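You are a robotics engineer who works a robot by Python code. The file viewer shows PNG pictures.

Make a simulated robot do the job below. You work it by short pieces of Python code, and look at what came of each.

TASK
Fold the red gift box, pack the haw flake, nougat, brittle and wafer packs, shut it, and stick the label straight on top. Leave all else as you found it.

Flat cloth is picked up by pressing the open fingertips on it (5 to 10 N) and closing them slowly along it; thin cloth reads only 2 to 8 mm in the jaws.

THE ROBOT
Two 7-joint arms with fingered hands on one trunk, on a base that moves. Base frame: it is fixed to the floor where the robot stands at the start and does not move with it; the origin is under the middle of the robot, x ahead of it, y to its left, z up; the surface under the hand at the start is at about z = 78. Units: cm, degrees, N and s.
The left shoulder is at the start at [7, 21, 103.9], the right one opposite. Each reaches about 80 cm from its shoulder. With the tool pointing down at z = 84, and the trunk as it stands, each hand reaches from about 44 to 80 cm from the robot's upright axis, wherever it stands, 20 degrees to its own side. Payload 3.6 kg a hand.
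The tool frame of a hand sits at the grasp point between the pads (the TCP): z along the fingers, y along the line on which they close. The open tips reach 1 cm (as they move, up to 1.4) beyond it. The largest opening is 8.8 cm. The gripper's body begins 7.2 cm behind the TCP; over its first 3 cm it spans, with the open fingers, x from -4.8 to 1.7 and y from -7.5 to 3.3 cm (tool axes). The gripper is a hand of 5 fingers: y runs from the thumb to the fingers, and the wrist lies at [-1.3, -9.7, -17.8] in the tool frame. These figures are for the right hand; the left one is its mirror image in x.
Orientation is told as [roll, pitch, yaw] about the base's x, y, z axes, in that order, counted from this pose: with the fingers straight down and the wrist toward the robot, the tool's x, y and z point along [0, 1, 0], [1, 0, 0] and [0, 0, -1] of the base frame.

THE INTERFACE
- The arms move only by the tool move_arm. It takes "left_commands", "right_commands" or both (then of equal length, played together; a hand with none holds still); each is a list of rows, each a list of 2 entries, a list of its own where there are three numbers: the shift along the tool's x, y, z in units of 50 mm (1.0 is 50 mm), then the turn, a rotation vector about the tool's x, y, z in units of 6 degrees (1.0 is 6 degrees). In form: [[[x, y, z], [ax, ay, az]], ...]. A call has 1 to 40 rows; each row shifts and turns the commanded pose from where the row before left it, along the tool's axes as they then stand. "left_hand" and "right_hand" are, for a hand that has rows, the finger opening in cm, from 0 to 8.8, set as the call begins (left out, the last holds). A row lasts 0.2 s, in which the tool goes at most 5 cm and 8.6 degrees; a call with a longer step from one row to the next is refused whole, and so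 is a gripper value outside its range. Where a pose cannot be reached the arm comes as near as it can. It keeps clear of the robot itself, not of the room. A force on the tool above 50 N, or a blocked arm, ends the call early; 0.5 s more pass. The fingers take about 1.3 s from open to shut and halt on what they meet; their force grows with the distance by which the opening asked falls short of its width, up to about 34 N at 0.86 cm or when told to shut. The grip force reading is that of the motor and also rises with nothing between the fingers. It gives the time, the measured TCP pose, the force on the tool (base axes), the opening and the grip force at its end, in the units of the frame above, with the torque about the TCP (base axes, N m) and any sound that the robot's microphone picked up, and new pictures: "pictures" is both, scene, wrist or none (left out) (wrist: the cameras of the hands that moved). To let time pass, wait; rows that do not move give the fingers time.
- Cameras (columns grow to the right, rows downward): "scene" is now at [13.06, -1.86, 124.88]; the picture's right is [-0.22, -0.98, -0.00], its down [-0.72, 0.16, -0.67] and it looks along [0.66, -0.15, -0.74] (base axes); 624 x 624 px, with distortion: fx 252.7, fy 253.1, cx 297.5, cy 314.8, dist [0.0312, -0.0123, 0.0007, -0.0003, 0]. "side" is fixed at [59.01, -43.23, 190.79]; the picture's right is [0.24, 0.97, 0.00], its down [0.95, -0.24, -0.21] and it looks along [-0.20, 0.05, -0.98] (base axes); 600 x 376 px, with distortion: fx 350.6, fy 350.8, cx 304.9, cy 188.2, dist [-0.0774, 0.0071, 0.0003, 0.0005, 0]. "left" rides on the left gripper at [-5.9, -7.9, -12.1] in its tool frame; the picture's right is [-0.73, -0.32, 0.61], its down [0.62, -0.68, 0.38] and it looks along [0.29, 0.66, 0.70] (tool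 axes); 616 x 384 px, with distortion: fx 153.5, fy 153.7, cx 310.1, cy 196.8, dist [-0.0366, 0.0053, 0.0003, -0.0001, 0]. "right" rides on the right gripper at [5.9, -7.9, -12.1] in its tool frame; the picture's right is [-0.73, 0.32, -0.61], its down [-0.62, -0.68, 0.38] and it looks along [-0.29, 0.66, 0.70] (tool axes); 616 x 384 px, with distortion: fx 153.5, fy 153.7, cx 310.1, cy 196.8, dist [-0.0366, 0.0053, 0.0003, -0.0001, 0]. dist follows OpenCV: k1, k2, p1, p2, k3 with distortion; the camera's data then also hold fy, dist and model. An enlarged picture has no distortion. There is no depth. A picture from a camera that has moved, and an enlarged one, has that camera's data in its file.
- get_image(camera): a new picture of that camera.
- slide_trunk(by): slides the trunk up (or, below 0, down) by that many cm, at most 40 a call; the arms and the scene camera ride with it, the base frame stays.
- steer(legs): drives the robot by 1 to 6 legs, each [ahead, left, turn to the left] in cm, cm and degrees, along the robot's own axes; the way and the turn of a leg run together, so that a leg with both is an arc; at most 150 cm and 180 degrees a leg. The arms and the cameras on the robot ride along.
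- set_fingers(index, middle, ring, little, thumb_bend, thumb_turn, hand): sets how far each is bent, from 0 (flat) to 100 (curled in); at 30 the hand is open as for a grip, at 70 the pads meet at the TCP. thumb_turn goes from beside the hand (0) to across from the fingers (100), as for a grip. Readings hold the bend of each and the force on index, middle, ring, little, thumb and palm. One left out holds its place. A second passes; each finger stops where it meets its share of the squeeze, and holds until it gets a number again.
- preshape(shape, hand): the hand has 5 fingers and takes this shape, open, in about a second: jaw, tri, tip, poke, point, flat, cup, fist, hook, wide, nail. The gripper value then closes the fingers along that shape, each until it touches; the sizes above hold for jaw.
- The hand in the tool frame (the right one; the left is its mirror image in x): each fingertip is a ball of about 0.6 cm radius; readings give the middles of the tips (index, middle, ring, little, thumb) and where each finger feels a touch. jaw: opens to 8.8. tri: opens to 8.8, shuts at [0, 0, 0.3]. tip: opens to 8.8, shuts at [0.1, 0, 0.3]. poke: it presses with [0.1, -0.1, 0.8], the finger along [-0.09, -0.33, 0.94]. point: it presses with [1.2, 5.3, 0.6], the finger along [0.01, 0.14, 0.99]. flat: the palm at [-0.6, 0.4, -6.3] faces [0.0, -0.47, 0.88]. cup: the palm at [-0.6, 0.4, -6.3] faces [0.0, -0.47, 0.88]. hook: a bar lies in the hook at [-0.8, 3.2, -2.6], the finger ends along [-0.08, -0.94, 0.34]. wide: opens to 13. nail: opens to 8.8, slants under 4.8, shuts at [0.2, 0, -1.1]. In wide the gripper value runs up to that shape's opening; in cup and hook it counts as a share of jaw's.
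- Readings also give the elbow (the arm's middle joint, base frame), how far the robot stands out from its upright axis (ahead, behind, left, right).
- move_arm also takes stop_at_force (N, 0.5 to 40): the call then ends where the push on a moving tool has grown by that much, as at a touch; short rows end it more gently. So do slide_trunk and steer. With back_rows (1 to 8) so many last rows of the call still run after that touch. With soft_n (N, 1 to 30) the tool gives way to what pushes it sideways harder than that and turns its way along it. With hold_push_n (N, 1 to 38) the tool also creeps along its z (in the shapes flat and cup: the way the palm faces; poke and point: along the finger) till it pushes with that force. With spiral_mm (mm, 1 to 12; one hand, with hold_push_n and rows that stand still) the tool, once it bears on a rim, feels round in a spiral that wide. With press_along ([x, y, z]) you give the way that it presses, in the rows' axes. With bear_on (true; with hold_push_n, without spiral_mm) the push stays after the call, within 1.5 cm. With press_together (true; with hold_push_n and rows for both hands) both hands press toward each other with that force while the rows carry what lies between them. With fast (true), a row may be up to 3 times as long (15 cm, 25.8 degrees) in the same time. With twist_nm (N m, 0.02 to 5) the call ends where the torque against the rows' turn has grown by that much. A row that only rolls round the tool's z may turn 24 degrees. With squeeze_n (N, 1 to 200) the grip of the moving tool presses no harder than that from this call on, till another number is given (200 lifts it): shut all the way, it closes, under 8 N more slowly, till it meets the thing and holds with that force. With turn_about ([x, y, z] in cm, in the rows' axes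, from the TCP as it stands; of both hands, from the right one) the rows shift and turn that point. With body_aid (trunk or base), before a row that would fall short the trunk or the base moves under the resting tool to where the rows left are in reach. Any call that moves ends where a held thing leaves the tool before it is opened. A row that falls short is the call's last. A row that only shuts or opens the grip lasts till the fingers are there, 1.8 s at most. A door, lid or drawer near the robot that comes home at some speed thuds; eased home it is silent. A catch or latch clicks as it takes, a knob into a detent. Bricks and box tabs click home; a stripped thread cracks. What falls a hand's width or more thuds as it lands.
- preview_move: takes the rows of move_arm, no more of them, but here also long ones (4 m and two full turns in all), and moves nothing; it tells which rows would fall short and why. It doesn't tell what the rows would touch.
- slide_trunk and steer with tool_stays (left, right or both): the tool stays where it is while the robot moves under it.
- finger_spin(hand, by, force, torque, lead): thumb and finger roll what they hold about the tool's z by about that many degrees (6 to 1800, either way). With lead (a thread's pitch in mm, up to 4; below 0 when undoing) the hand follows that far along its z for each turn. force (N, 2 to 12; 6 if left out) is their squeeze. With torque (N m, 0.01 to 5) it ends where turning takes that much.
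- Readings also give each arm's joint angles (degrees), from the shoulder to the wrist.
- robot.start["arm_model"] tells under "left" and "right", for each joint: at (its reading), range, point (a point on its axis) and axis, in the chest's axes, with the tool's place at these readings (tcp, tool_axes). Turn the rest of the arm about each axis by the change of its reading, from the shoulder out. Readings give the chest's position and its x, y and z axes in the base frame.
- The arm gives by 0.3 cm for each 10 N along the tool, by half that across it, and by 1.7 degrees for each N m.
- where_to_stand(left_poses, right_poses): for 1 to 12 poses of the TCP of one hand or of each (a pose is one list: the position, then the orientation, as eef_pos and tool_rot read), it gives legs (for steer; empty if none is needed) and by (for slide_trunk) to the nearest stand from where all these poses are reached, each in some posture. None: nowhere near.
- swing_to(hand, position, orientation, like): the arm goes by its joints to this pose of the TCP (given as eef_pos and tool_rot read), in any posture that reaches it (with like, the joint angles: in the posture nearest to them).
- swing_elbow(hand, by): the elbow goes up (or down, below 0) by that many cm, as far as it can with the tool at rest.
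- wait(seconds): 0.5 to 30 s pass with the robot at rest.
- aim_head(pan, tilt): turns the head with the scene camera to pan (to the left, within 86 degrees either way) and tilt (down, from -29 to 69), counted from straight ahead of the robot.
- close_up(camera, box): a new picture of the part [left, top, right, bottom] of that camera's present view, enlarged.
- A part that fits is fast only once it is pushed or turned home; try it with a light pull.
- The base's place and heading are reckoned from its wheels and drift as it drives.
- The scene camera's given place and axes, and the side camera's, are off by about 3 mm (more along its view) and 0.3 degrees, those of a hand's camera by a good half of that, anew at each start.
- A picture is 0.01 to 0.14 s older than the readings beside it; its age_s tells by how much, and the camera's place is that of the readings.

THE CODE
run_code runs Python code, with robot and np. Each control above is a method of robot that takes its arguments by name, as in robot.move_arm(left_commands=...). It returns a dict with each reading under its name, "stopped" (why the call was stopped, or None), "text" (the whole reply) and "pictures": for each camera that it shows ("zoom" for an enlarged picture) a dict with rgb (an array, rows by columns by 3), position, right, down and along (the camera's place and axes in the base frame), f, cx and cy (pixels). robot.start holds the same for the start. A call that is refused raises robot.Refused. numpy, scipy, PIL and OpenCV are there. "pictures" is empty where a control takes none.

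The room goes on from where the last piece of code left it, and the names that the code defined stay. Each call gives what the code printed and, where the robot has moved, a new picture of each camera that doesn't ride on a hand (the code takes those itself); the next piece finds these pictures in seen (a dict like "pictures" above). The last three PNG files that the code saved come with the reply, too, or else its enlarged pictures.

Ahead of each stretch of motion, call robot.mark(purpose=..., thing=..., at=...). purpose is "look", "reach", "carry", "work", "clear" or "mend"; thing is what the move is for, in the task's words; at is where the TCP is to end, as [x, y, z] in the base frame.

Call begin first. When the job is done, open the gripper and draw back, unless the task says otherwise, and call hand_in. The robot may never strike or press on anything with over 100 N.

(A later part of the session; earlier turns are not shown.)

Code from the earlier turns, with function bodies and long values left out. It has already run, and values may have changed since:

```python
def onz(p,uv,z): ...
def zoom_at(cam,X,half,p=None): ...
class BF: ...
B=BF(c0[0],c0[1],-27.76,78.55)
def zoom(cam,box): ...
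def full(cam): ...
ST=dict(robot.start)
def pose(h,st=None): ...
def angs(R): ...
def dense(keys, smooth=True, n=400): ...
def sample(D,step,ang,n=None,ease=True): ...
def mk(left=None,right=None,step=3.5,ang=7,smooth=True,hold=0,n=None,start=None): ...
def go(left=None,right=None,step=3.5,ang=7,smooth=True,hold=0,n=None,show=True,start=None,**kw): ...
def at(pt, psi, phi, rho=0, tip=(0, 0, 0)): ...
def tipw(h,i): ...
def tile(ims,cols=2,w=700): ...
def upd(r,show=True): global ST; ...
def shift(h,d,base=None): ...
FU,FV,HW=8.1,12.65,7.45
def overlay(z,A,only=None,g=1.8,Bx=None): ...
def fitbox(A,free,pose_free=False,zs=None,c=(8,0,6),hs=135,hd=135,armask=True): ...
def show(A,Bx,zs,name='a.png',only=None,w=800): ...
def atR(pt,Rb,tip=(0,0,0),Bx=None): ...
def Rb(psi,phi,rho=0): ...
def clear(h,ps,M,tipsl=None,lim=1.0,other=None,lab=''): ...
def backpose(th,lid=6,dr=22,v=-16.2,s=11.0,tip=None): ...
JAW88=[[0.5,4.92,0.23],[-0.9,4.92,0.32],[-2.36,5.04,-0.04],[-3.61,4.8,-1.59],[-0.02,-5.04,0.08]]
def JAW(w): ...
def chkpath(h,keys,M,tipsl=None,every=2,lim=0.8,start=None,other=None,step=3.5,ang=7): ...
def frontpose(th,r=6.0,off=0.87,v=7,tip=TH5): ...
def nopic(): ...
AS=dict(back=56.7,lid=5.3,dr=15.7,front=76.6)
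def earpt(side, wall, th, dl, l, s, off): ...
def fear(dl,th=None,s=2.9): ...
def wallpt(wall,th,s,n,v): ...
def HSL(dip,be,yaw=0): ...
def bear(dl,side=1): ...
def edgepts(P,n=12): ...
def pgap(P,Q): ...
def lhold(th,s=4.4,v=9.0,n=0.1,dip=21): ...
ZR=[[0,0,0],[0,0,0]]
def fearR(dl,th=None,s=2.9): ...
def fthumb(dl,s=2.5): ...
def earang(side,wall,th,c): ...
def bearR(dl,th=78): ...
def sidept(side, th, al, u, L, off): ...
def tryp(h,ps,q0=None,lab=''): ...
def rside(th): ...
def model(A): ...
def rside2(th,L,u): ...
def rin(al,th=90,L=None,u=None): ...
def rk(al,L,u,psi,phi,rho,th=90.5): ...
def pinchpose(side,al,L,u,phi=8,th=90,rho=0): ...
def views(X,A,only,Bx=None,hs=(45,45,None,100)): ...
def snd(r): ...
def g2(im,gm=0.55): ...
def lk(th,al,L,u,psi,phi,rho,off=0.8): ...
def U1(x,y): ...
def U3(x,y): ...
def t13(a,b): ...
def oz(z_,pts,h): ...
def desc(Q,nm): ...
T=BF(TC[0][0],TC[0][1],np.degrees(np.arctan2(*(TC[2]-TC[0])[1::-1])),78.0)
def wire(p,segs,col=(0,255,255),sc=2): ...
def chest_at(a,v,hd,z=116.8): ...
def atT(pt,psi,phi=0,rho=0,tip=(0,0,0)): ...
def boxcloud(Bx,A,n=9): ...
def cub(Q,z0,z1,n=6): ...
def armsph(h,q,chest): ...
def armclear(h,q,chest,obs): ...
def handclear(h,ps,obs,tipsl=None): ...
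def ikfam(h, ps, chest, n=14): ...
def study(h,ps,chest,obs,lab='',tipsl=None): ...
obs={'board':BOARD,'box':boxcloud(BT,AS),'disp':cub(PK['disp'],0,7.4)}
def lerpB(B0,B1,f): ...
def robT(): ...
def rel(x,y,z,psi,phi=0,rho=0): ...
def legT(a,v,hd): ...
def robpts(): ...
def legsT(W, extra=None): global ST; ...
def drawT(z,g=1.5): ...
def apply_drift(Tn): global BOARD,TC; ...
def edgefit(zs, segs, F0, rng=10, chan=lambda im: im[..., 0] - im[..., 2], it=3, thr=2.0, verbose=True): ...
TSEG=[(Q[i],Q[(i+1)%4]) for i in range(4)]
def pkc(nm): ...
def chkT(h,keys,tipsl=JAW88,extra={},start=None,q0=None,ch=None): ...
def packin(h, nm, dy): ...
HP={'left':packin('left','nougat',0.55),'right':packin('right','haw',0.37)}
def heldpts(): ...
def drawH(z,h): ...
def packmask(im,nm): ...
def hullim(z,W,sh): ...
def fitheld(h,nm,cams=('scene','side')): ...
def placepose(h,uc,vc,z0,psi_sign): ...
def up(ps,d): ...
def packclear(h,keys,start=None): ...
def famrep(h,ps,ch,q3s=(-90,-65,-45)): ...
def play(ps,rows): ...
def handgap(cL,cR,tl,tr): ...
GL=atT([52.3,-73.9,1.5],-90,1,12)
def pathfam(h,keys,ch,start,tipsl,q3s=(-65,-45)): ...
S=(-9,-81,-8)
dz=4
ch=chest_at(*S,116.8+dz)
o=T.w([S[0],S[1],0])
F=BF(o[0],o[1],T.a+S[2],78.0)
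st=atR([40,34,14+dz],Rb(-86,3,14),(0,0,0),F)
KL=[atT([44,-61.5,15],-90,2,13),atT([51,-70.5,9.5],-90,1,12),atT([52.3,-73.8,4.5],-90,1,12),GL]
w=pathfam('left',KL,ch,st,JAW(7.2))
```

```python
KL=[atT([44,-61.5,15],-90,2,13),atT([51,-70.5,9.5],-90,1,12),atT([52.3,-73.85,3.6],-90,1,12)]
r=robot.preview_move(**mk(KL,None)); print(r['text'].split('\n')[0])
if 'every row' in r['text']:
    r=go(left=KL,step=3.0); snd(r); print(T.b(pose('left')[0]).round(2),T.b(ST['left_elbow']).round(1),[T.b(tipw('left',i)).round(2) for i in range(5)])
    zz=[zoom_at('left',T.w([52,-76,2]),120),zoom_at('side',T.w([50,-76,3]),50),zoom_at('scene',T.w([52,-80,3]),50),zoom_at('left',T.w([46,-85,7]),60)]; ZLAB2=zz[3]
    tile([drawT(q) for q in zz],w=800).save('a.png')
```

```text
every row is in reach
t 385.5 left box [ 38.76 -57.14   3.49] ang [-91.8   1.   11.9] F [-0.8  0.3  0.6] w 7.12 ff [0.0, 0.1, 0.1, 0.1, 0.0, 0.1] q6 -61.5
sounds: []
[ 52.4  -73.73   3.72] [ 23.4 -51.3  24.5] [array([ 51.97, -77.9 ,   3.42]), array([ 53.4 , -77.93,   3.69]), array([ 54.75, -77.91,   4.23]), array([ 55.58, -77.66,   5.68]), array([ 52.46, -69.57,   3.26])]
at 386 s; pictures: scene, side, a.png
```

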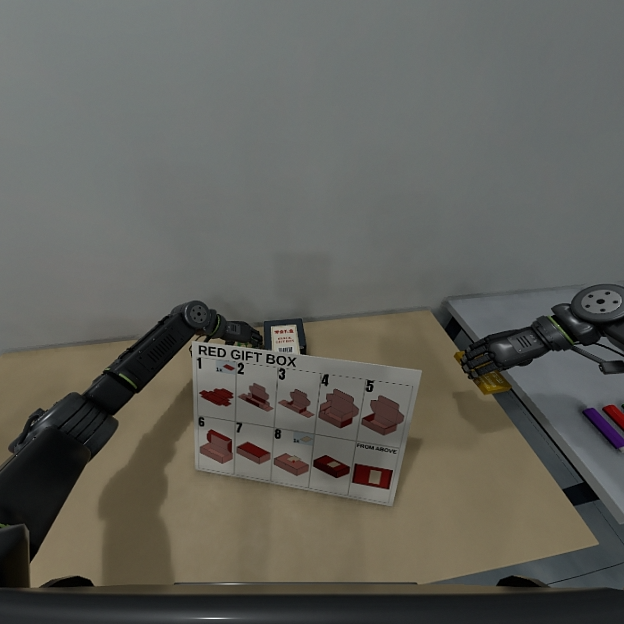

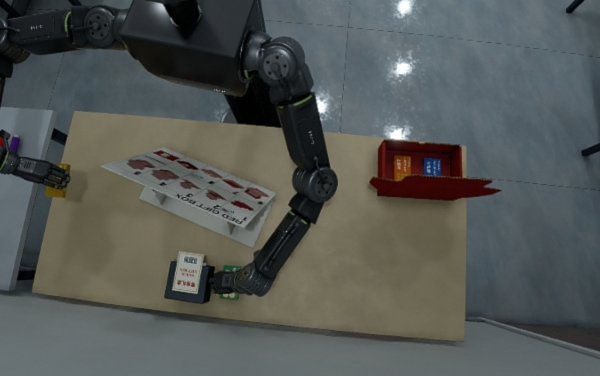

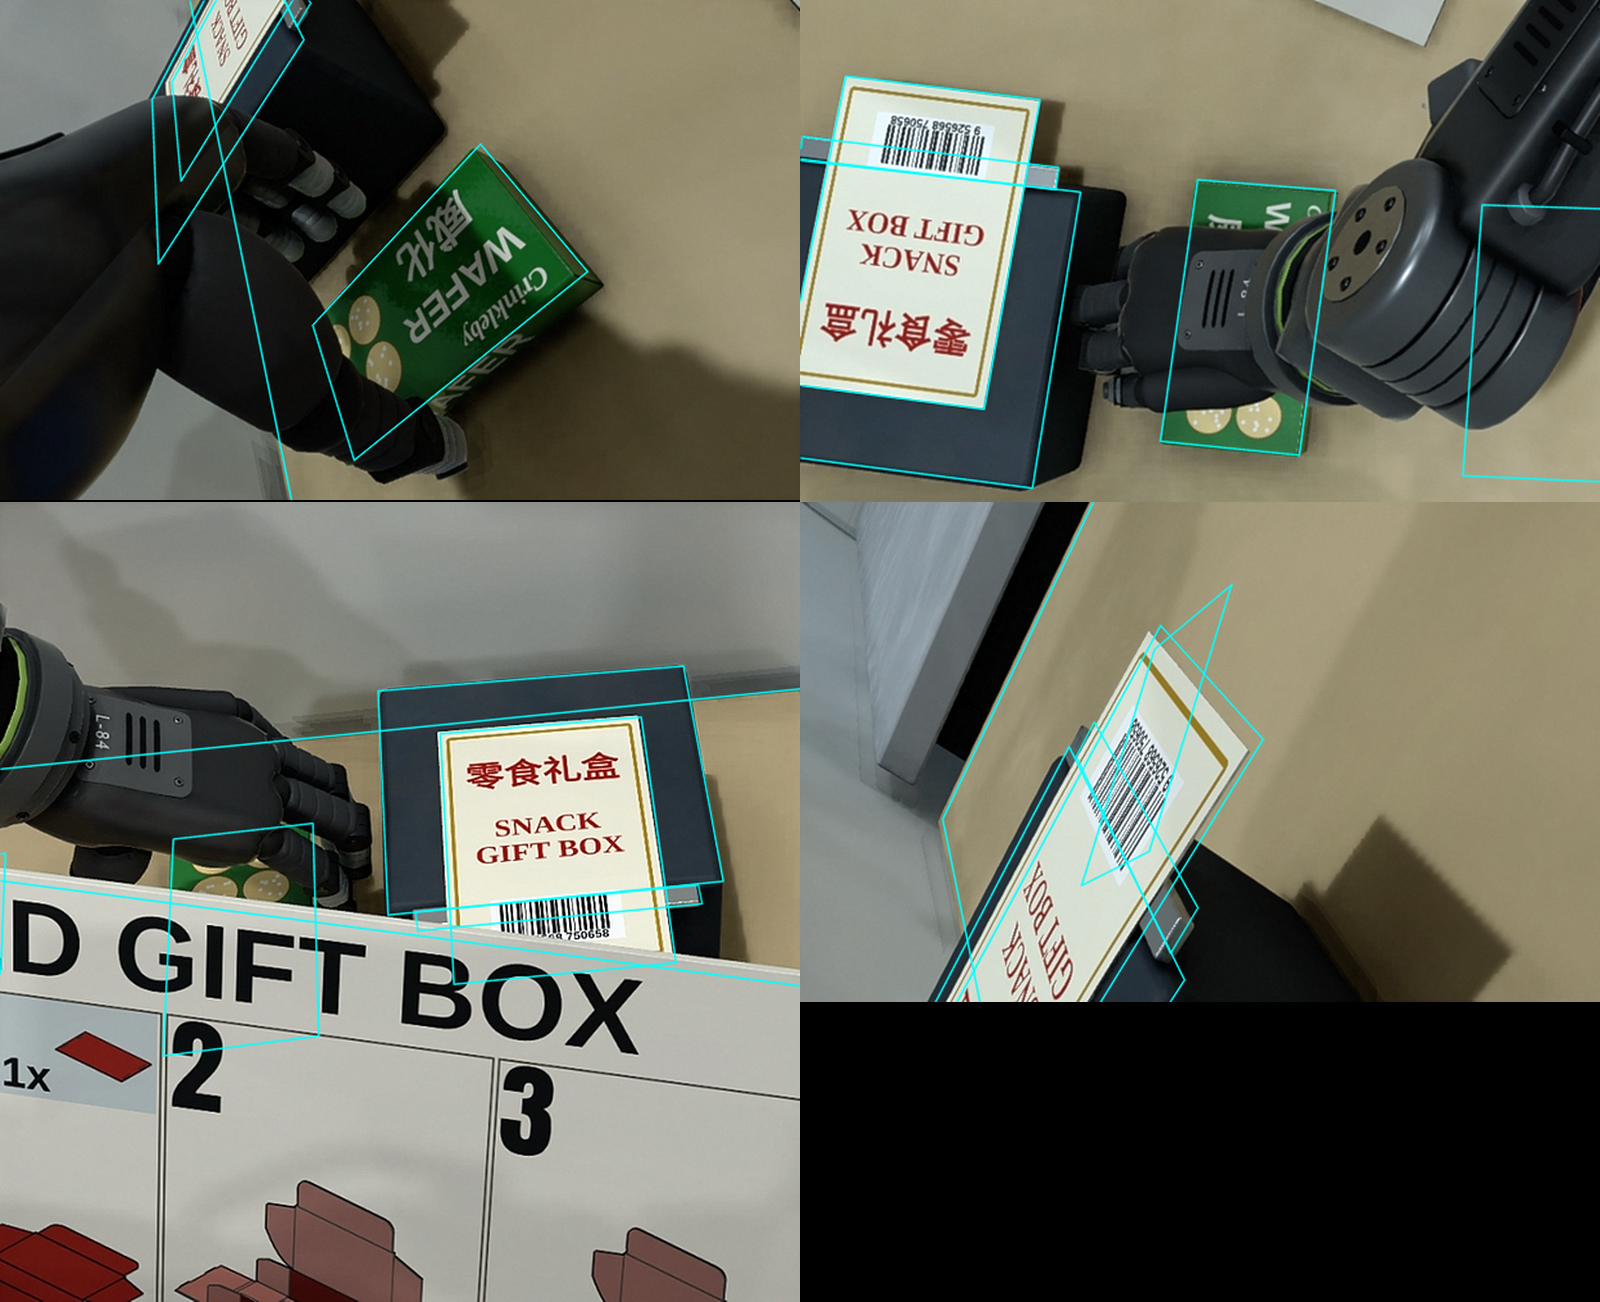

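```python
r=go(left=[atT([52.35,-73.85,1.45],-90,1,12)],step=1.2)
if not ST['stopped'] and abs(ST['left_contact_force'][2])<3:
    r=go(left=[pose('left')],hold=3,left_hand=0,squeeze_n=10); print(ST['left_touch'])
    if 5<ST['left_grip_width']<6.2:
        HP['left']=packin('left','wafer',0.3)
        LT=rel(40,34,17,-86,1,12)
        KL=[shift('left',[0,0.1,2]),atT([51,-70.5,9.5],-90,1,12),atT([44,-61.5,15],-90,1,12),LT]
        robot.mark(purpose='carry',thing='wafer pack',at=[float(v) for v in B.w([0,5.4,3.3])])
        r=go(left=KL,step=3.2); snd(r)
        ims=fitheld('left','wafer'); tile(ims,cols=3,w=560).save('a.png')
        LG=legsT([(-43,-81,-5),(-39,-27,3)],heldpts())
```

```text
t 386.5 left box [ 38.78 -57.25   1.28] ang [-91.8   1.   11.9] F [-0.  -0.3  0.3] w 7.12 ff [0.1, 0.0, 0.1, 0.0, 0.0, 0.0] q6 -59.7
t 388.1 left box [ 38.78 -57.26   1.27] ang [-91.8   0.9  12. ] F [-0.4  1.1 -0.6] w 4.92 ff [5.4, 2.5, 1.5, 0.0, 9.6, 0.0] q6 -59.7
[[-0.48, 2.6, 0.33], [0.89, 2.54, 0.29], [2.31, 2.64, 0.15], None, [-0.07, -2.74, 0.2]]
at 388 s; pictures: scene, side
```

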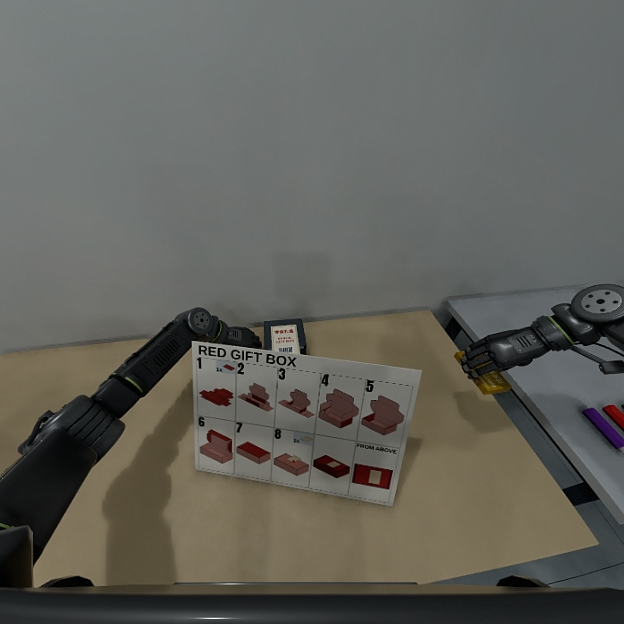

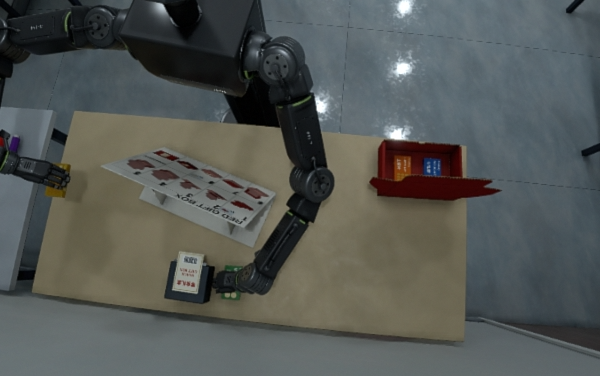

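```python
HP['left']=packin('left','wafer',-0.05)
LT=rel(40,34,17,-86,1,12)
KL=[shift('left',[0,0.1,2]),atT([51,-70.5,9.5],-90,1,12),atT([44,-61.5,15],-90,1,12),LT]
robot.mark(purpose='carry',thing='wafer pack',at=[float(v) for v in B.w([0,5.4,3.3])])
r=go(left=KL,step=3.2); snd(r)
ims=fitheld('left','wafer'); tile(ims,cols=3,w=560).save('a.png')
LG=legsT([(-43,-81,-5),(-39,-27,3)],heldpts())
```

```text
t 391.9 left box [ 21.82 -36.1   16.42] ang [-95.8   1.   12. ] F [ 0.1  0.9 -0.6] w 4.95 ff [5.4, 2.4, 1.2, 0.0, 9.3, 0.0] q6 -51.3
sounds: []
left shift [ 0.35  0.25 -0.14] turn [-0.7 -2.7  3. ]
(-43, -81, -5) [-33.7  -3.4   3. ] {'board': (8.2, np.float64(0.0), array([ 33., -57.,  19.])), 'box': (7.9, np.float64(0.0), array([ 18., -36.,  39.])), 'disp': (25.5, np.float64(0.0), array([ 40., -57.,  15.]))}
(-39, -27, 3) [ 3.1 54.1  8. ] {'board': (11.2, np.float64(0.38), array([   7., -103.,   17.])), 'box': (7.2, np.float64(0.79), array([ 5., -6., 15.])), 'disp': (38.4, np.float64(0.83), array([ 11., -75.,  17.]))}
at 392 s; pictures: scene, side, a.png
```

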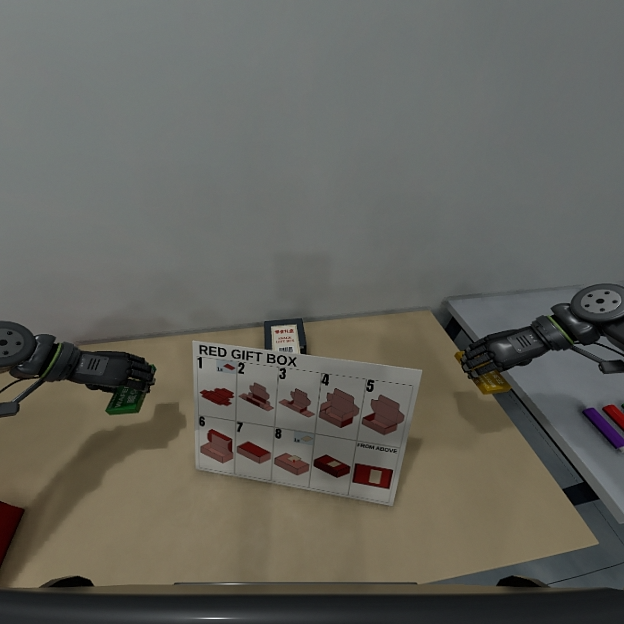

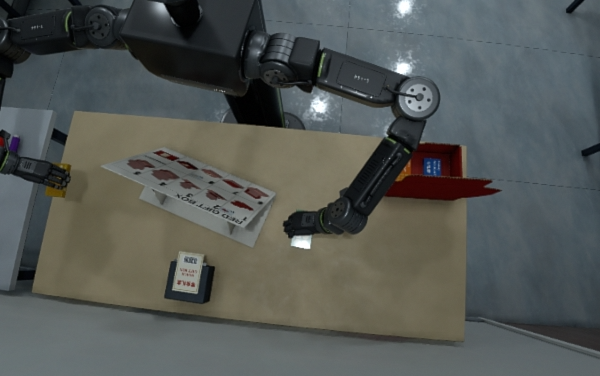

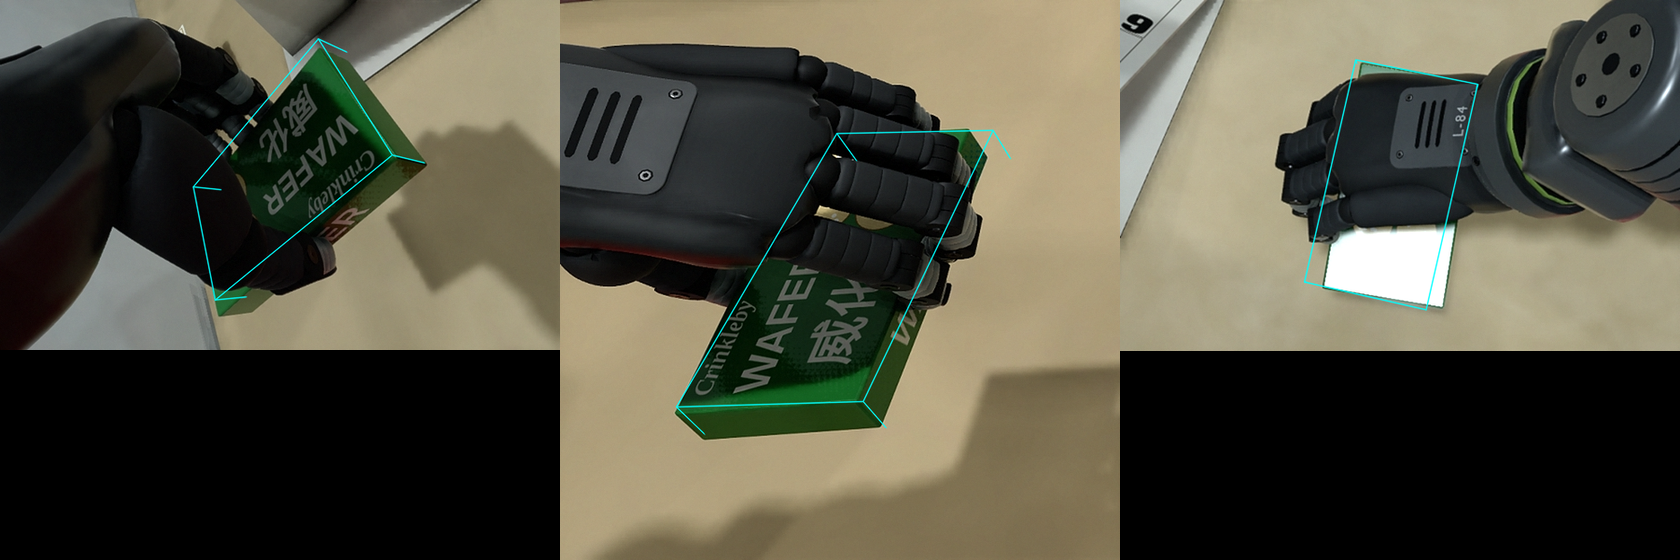

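```python
LG=legsT([(-43,-81,-5),(-39.5,-19,2)],heldpts())
robot.mark(purpose='carry',thing='brittle pack and wafer pack',at=[float(v) for v in B.w([-0.3,-5.3,3.3])])
r=upd(robot.steer(legs=LG)); snd(r)
z=full('scene'); zb=zoom('scene',[170,230,470,530])
Tn=edgefit([z,zb],TSEG[1:],T,rng=12); apply_drift(Tn); print(robT())
ims=fitheld('left','wafer')+fitheld('right','brittle')
tile(ims,cols=3,w=560).save('a.png')
A2,Bx,zs=fitbox(AS,['lid'],True,c=(4,0,6),hs=100,hd=80); show(AS,B,zs,'b.png')
```

```text
(-43, -81, -5) [-33.7  -3.4   3. ] {'board': (8.2, np.float64(0.0), array([ 33., -57.,  19.])), 'box': (7.9, np.float64(0.0), array([ 18., -36.,  39.])), 'disp': (25.5, np.float64(0.0), array([ 40., -57.,  15.]))}
(-39.5, -19, 2) [ 1.9 62.1  7. ] {'board': (12.0, np.float64(0.34), array([   6., -102.,   17.])), 'box': (7.1, np.float64(0.62), array([ 6., -6., 15.])), 'disp': (39.9, np.float64(0.72), array([  9., -77.,  17.]))}
t 397.8 left box [-10.21  35.28  16.48] ang [-86.4   1.1  12. ] F [ 0.5  0.7 -0.6] w 4.95 ff [5.6, 2.4, 1.3, 0.1, 9.2, 0.1] q6 -51.3
t 397.8 right box [ -7.14 -37.86  17.84] ang [100.2   0.4  -9.8] F [ 0.4  0.6 -0.5] w 4.87 ff [5.4, 2.9, 0.9, 0.0, 9.3, 0.1] q6 -77.4
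sounds: []
n 249 med res 0.32 shift [ 0.88 -0.58] yaw 0.19
(np.float64(-39.173119239938465), np.float64(-17.404840077584154), np.float64(1.7432217654598112))
left shift [-0.04 -0.36  0.11] turn [ 3.9 -0.2 -3.3]
right shift [0.06 0.17 0.13] turn [-0.5  2.1  0.8]
{'lid': 4.9} pose shift [0.08 0.06 0.08]
at 398 s; pictures: scene, side, a.png, b.png
```

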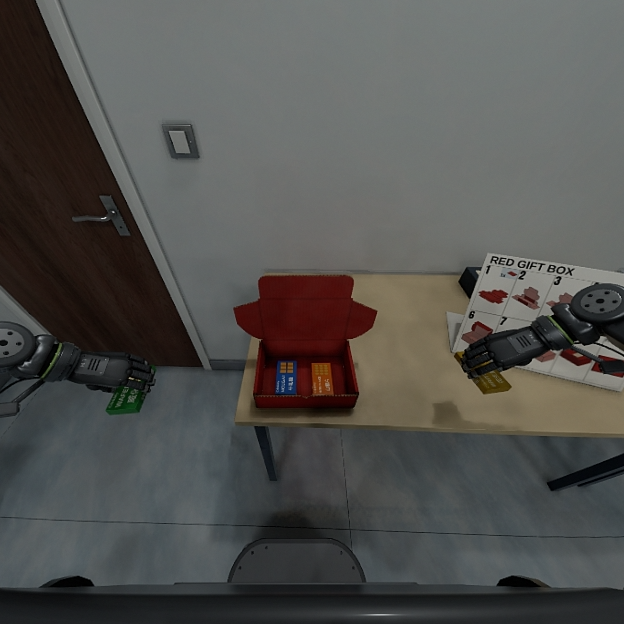

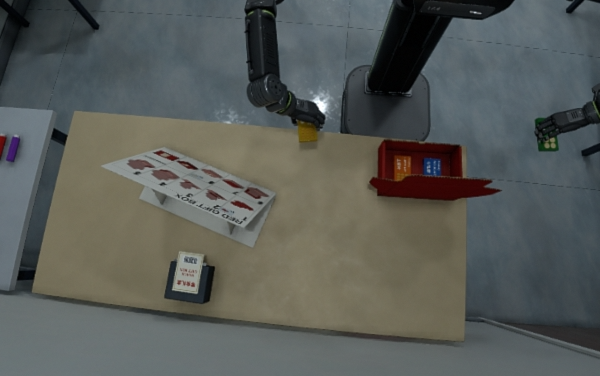

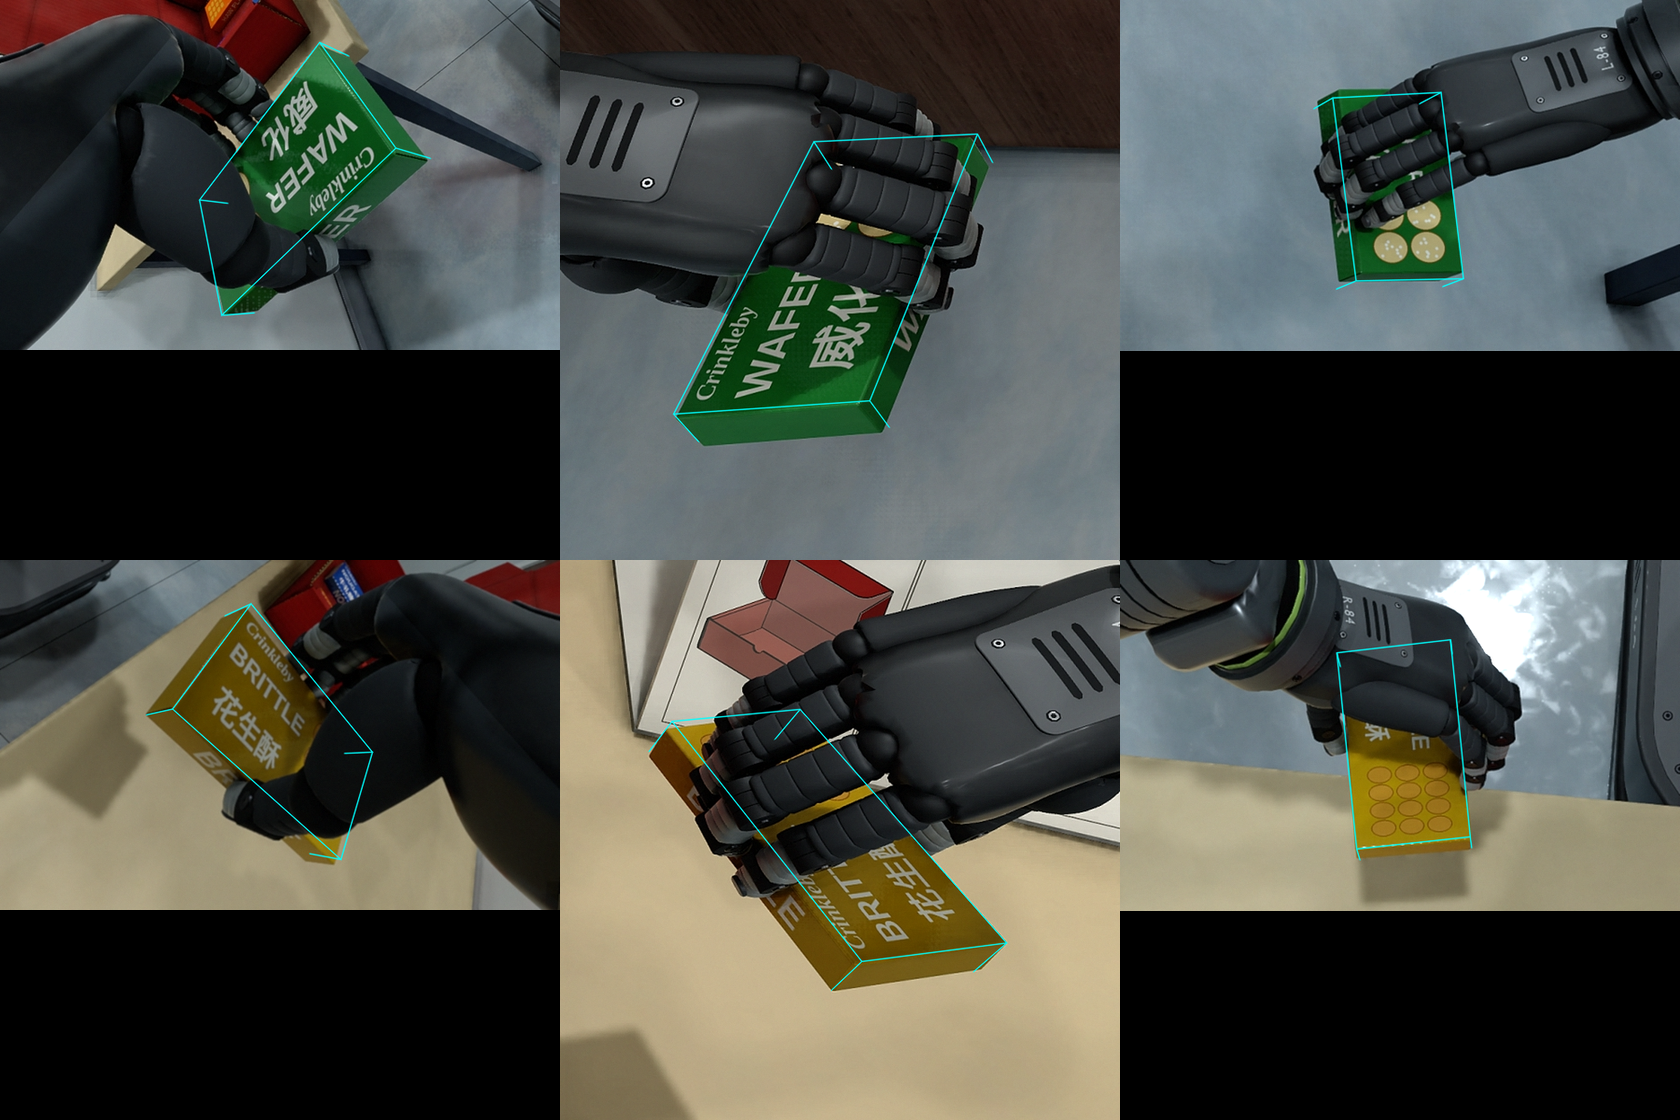

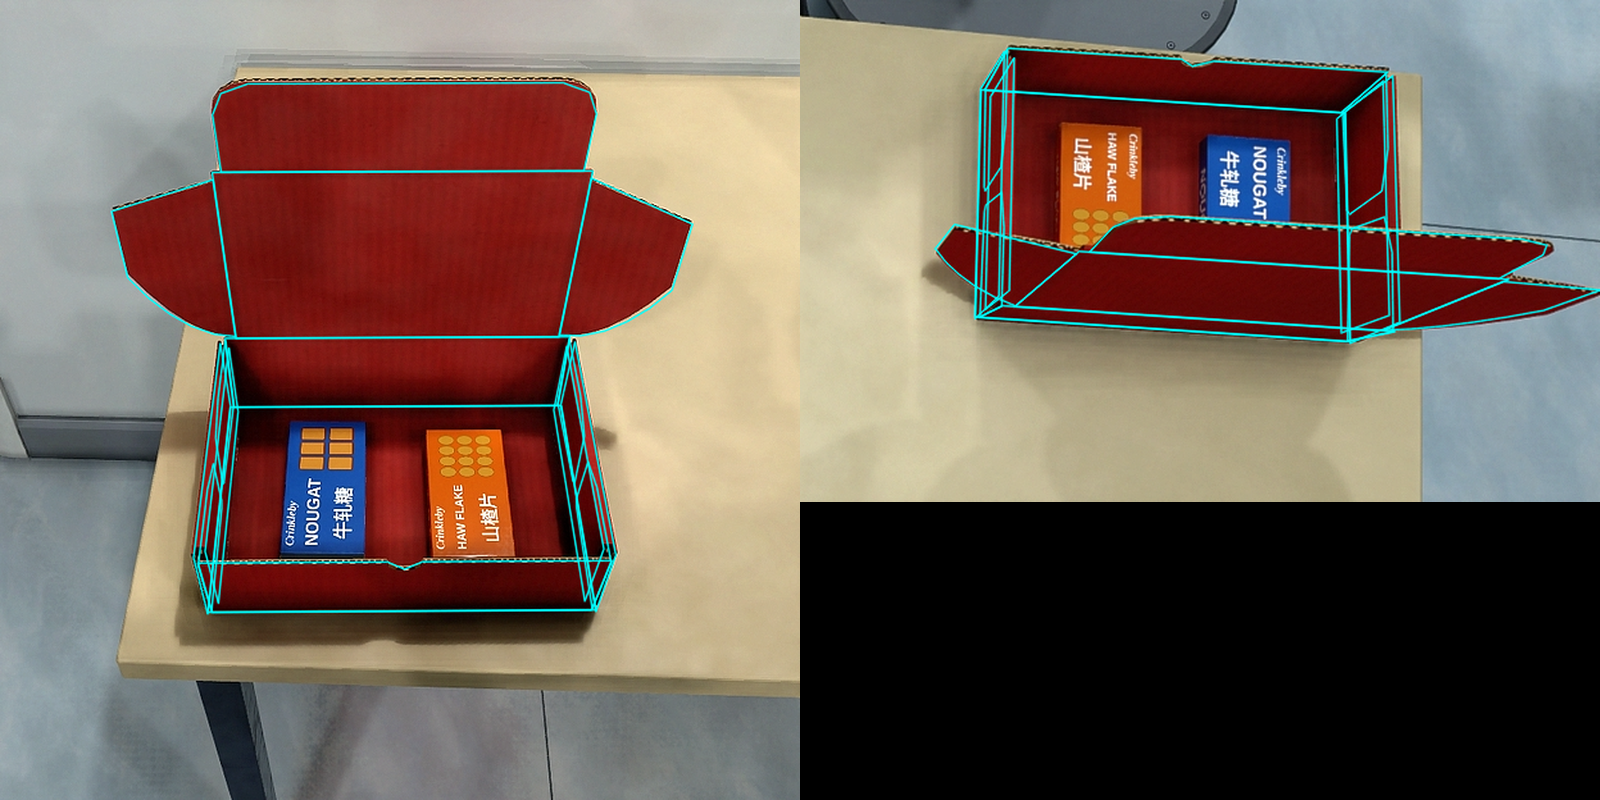

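```python
zc=zs[0]; k=zc['rgb'].shape[1]/800
for nm,pts in(('nougat',[(290,422),(366,422),(363,553),(281,553)]),('haw',[(427,430),(501,430),(514,555),(433,555)])):
    print(nm,B.b(onz(zc,np.array(pts,float)*k,B.o[2]+1.8)).round(2).tolist())
PR=placepose('right',-0.2,-5.2,1.85,1); PL=placepose('left',0.6,5.2,1.85,-1)
for h,P in(('right',PR),('left',PL)): print(h,B.b(P[0]).round(2),angs(P[1]).round(1))
KR=[at([-3.5,-18,15],95,0,-10),up(PR,[-0.8,-1.2,8.2]),up(PR,[-0.1,0,4]),up(PR,[0,0,1.0]),PR]
KL=[at([-4,21,14],-89,0,13)]
M=model(AS); chkpath('right',KR,M,JAW(5.2),lim=3); packclear('right',KR)
r=robot.preview_move(**mk(KL,KR,step=3.5)); print(r['text'].split('\n')[0])
for k in('lid','tuck','dl','ol','il','front','back'): print(k,M[k].round(2).tolist())
```

```text
nougat [[5.42, 7.82, 1.8], [5.38, 2.25, 1.8], [-4.98, 2.49, 1.8], [-4.95, 7.91, 1.8]]
haw [[4.66, -2.19, 1.8], [4.62, -7.58, 1.8], [-5.19, -7.48, 1.8], [-5.16, -2.13, 1.8]]
right [-0.68 -5.44  3.26] [ 90.8  -3.9 -11.5]
left [0.13 5.09 3.25] [-91.    3.8  15.1]
right 13 rows; near: {'ir': (2.1, 'thumb2', '12/13'), 'efr': (2.5, 'thumb2', '12/13'), 'or': (2.8, 'thumb2', '13/13'), 'floor': (1.6, 'index3', '13/13'), 'ebr': (3.0, 'thumb2', '13/13'), 'table': (1.9, 'index3', '13/13')}
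right pack {'front': 3.1, 'back': 3.6, 'ir': 3.8}
every row is in reach
lid [[8.78, -11.6, 7.42], [8.87, -11.6, 23.17], [8.87, 11.6, 23.17], [8.78, 11.6, 7.42]]
tuck [[8.87, -11.05, 23.17], [8.61, -11.05, 27.76], [8.52, -10.4, 29.36], [8.48, -8.8, 30.06], [8.48, 8.8, 30.06], [8.52, 10.4, 29.36], [8.61, 11.05, 27.76], [8.87, 11.05, 23.17]]
dl [[8.79, 11.6, 7.62], [8.69, 13.1, 8.02], [8.6, 14.59, 9.02], [8.52, 15.89, 10.42], [8.45, 17.09, 12.17], [8.39, 18.14, 14.27], [8.43, 18.14, 20.35], [8.86, 11.6, 22.57]]
ol [[-8.2, 12.65, 0.0], [-8.2, 12.65, 7.55], [8.2, 12.65, 7.55], [8.2, 12.65, 0.0]]
il [[-7.8, 12.0, 7.55], [-7.57, 12.0, 0.17], [7.57, 12.0, 0.17], [7.8, 12.0, 7.55]]
front [[-8.1, -12.38, 0.0], [-8.48, -12.38, 7.41], [-8.48, -1.05, 7.41], [-8.43, 0.0, 6.39], [-8.48, 1.05, 7.41], [-8.48, 12.38, 7.41], [-8.1, 12.38, 0.0]]
back [[8.1, -12.38, 0.0], [8.78, -12.38, 7.42], [8.78, 12.38, 7.42], [8.1, 12.38, 0.0]]
at 398 s; pictures: scene, side
```

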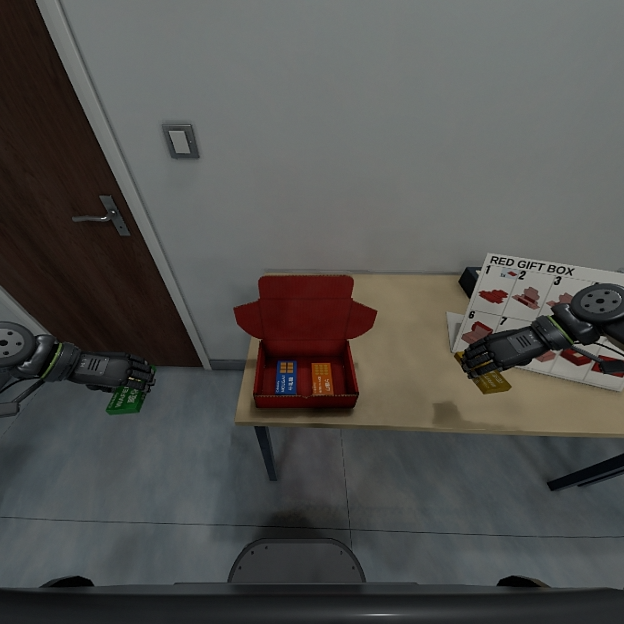

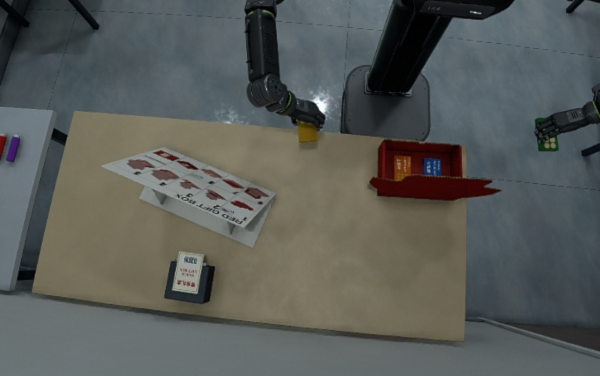

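```python
PR=placepose('right',-0.15,-4.9,1.85,1)
KR=[at([-3.5,-18,15],95,0,-10),up(PR,[-0.8,-1.2,8.2]),up(PR,[-0.1,0,4]),up(PR,[0,0,1.0]),PR]
robot.mark(purpose='carry',thing='brittle pack',at=[float(v) for v in PR[0]])
r=go(left=KL,right=KR,step=3.2); snd(r)
tile([overlay(zoom_at('scene',B.w([0,0,5]),80),AS,['back','front','dr']),drawH(zoom_at('right',pose('right')[0],130),'right')],w=800).save('a.png')
```

```text
t 401.3 left box [-4.09 20.97 14.01] ang [-88.9   0.3  13.2] F [ 0.3 -0.1 -1. ] w 4.88 ff [5.7, 2.5, 0.6, 0.0, 8.6, 0.1] q6 -68.2
t 401.3 right box [-0.69 -5.07  3.28] ang [ 90.9  -3.4 -12. ] F [-0.1 -0.4  4.5] w 4.87 ff [4.6, 3.2, 2.6, 0.1, 9.7, 0.0] q6 -47.3
sounds: []
at 401 s; pictures: scene, side, a.png
```

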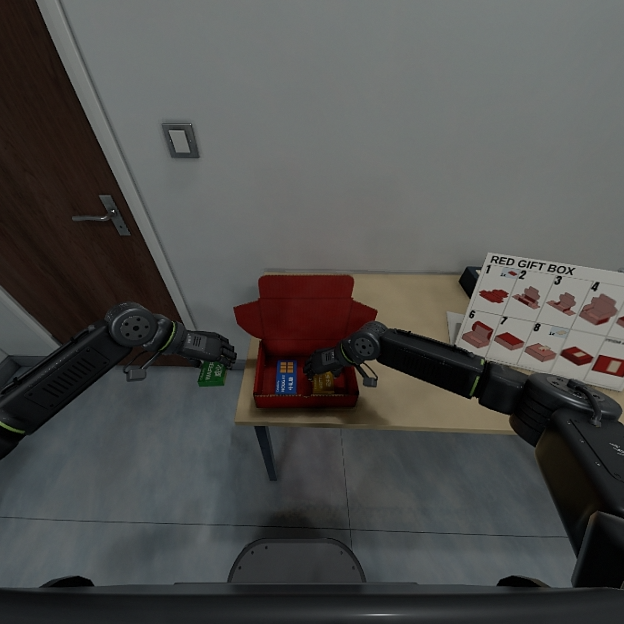

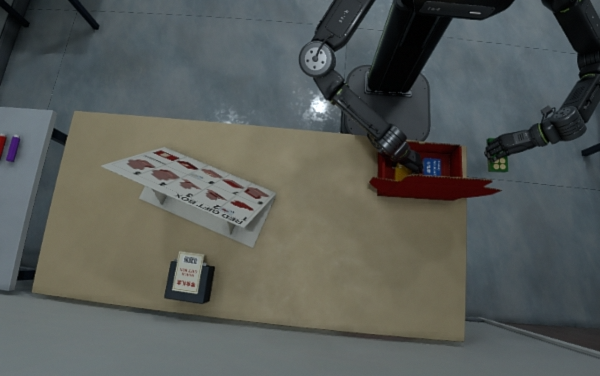

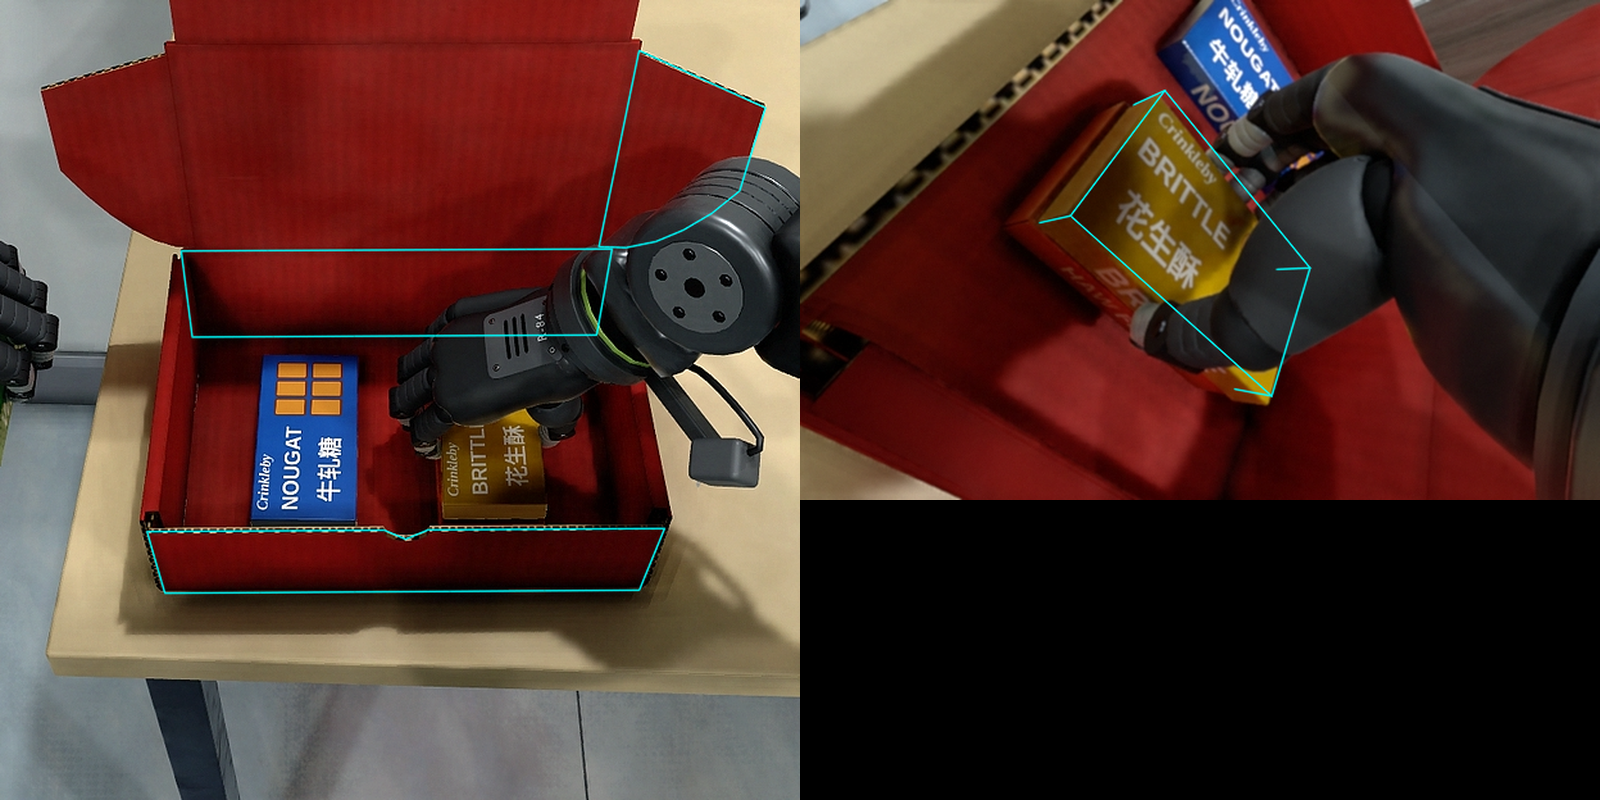

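```python
def hinge(A): b=np.radians(A['back']); return np.array([FU+7.45*np.cos(b),7.45*np.sin(b)])
def lidpt(al,s,d,v,A=None):
    # point s along the lid, d in front of (inside) it; al = lid's lean forward from vertical
    H=hinge(A or AS); a=np.radians(al); return np.array([H[0]-s*np.sin(a)-d*np.cos(a),v,H[1]+s*np.cos(a)-d*np.sin(a)])
def tuckpt(al,ta,x,n,v,A=None):
    # point x along the tuck from its crease, n out of its outer face
    t=np.radians(ta); return lidpt(al,15.75+x*np.cos(t)+n*np.sin(t),x*np.sin(t)-n*np.cos(t),v,A)
def withal(al,**k): return {**AS,'lid':al+90-AS['back'],**k}
CP=(-0.8,0.0,-6.65)
def tpose(al,ta,phi,v=0.0,dz=0): return at(tuckpt(al,ta,6.9,0,v)+[0,0,dz],0,phi,0,CP)
TK=[(0,3.5,14),(-1,20,16),(-3,40,23),(-6,65,35),(-9,90,50),(-11,113,65)]
q=ST['right_joint angles']
for al,ta,phi in TK:
    ps=tpose(al,ta,phi); Mx=model(withal(al,tuck=ta)); q=tryp('right',ps,q,lab=str((al,ta,phi))); clear('right',ps,{k:Mx[k] for k in('lid','tuck','dl','dr')},JAW88,lim=1.0)
HOV=at([4.0,1.0,32.5],0,14,0)
KR=[shift('right',[-0.1,0,1.5]),shift('right',[-0.5,-0.2,6]),at([-2,-5.5,15],80,0,-8),at([-2,-3,26],38,8,-3),HOV]
chkpath('right',KR,M,JAW(7.2),lim=3)
PL=placepose('left',0.35,5.1,1.85,-1); print(B.b(PL[0]),angs(PL[1]))
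KL=[up(PL,[-0.8,2.5,8.5]),up(PL,[-0.1,0,4]),up(PL,[0,0,1.0]),PL]
cR=mk(None,KR,step=3.5)['right_commands']; cL=mk(KL,None,step=3.0)['left_commands']
cR=[ZR,ZR]+cR; n=max(len(cR),len(cL)+8); cL=[ZR]*(n-len(cL))+cL; cR=cR+[ZR]*(n-len(cR)); print(n)
print(handgap(cL,cR,JAW(5.4),JAW(7.2))); chkpath('left',KL,M,JAW(5.4),lim=3); packclear('left',KL)
r=robot.preview_move(left_commands=cL,right_commands=cR); print(r['text'].split('\n')[0])
```

```text
(0, 3.5, 14) [10.   0.8 23.6] [ 104.   18. -114.   96.   46.  -64.   96.] e0.00 m17
 palm-tuck -0.4, thumb1-tuck 0.5
(-1, 20, 16) [ 8.6  0.8 23.3] [ 105.   19. -117.  100.   43.  -65.  101.] e0.00 m16
 palm-tuck -0.4, thumb1-tuck 0.5
(-3, 40, 23) [ 8.1  0.8 22.5] [ 105.   18. -121.  105.   32.  -69.  111.] e0.00 m12
 palm-tuck -0.4, thumb1-tuck 0.5
(-6, 65, 35) [ 8.3  0.8 21.2] [ 32.   8. -44. 106. -22. -72.  48.] e0.00 m9
 palm-tuck -0.4, thumb1-tuck 0.5
(-9, 90, 50) [ 9.5  0.8 19.8] [ 24.   7. -43. 101. -44. -54.  58.] e0.00 m27
 palm-tuck -0.4, thumb1-tuck 0.5, index2-lid 0.6, index3-lid 0.6, index2-tuck 0.6, index3-tuck 0.6, ring3-lid 0.6, ring3-tuck 0.6, middle2-lid 0.7
(-11, 113, 65) [11.1  0.8 18.6] [ 25.   9. -49.  90. -73. -47.  88.] e0.00 m32
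 palm-tuck -0.4, little3-lid -0.0, little3-tuck -0.0, ring2-tuck 0.0, ring3-tuck 0.0, ring2-lid 0.0, ring3-lid 0.0, index2-lid 0.0, index3-lid 0.0
right 17 rows; near: {'ebr': (2.6, 'thumb3', '1/17'), 'efr': (2.2, 'thumb3', '1/17'), 'or': (2.4, 'thumb3', '2/17'), 'ir': (1.8, 'thumb3', '2/17'), 'tuck': (1.9, 'middle3', '16/17')}
[-0.12  4.99  3.25] [-90.96   3.84  15.05]
19
[18.1, 18.1, 17.7, 16.9, 16.6, 16.5, 16.6, 16.6, 16.7, 17.0, 15.8, 13.4, 11.3, 9.9, 9.6, 11.0, 11.1, 11.6, 12.2]
left 8 rows; near: {'il': (2.2, 'thumb1', '8/8'), 'ebl': (2.9, 'thumb2', '8/8'), 'efl': (2.7, 'thumb1', '8/8'), 'ol': (2.8, 'thumb1', '8/8'), 'floor': (1.8, 'thumb3', '8/8'), 'table': (2.1, 'thumb3', '8/8')}
left pack {'front': 3.4, 'back': 2.8, 'lid': 3.4, 'ebl': 3.6, 'efl': 3.7, 'ol': 3.5, 'il': 3.2}
every row is in reach
at 401 s; pictures: scene, side
```

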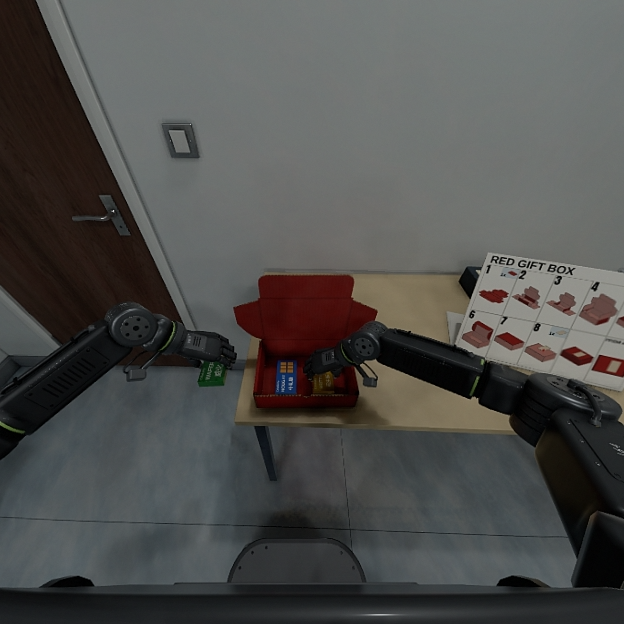

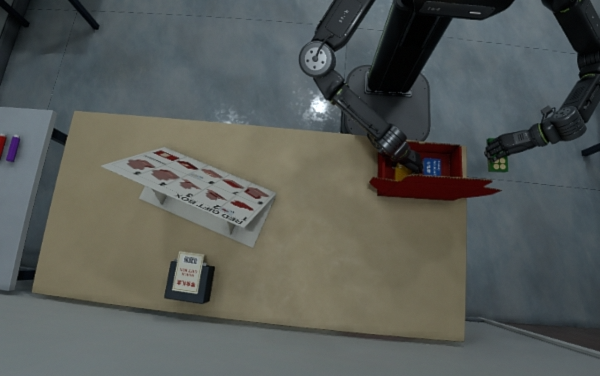

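```python
robot.mark(purpose='carry',thing='wafer pack',at=[float(v) for v in PL[0]])
r=upd(robot.move_arm(left_commands=cL,right_commands=cR,right_hand=7.2)); snd(r); HP['right']=None
tile([overlay(zoom_at('scene',B.w([0,0,15]),110),AS,['tuck','front','dr']),drawH(zoom_at('left',pose('left')[0],130),'left'),overlay(zoom_at('side',B.w([0,0,15]),100),AS,['tuck','front','dr']),overlay(full('right'),AS,['tuck','front','dr'])],w=800).save('a.png')
print(ST['right_joint angles'],ST['left_joint angles'],ST['chest position'])
```

```text
t 407.4 left box [-0.15  4.95  3.32] ang [-91.1   3.3  15.2] F [-0.3  1.2  5.9] w 4.95 ff [5.1, 3.2, 3.5, 0.1, 9.4, 0.0] q6 -57.5
t 407.4 right box [ 4.19  1.04 32.37] ang [ 0.1 13.8 -0.7] F [ 0.4  0.7 -0.3] w 7.31 ff [0.0, 0.0, 0.0, 0.0, 0.0, 0.1] q6 -81.1
sounds: []
[106.6, 23.4, -98.4, 108.7, 52.6, -81.1, 90.0] [36.1, 26.6, -51.7, 90.2, 65.6, -57.5, -56.2] [-7.2, 16.22, 120.08]
at 407 s; pictures: scene, side, a.png
```

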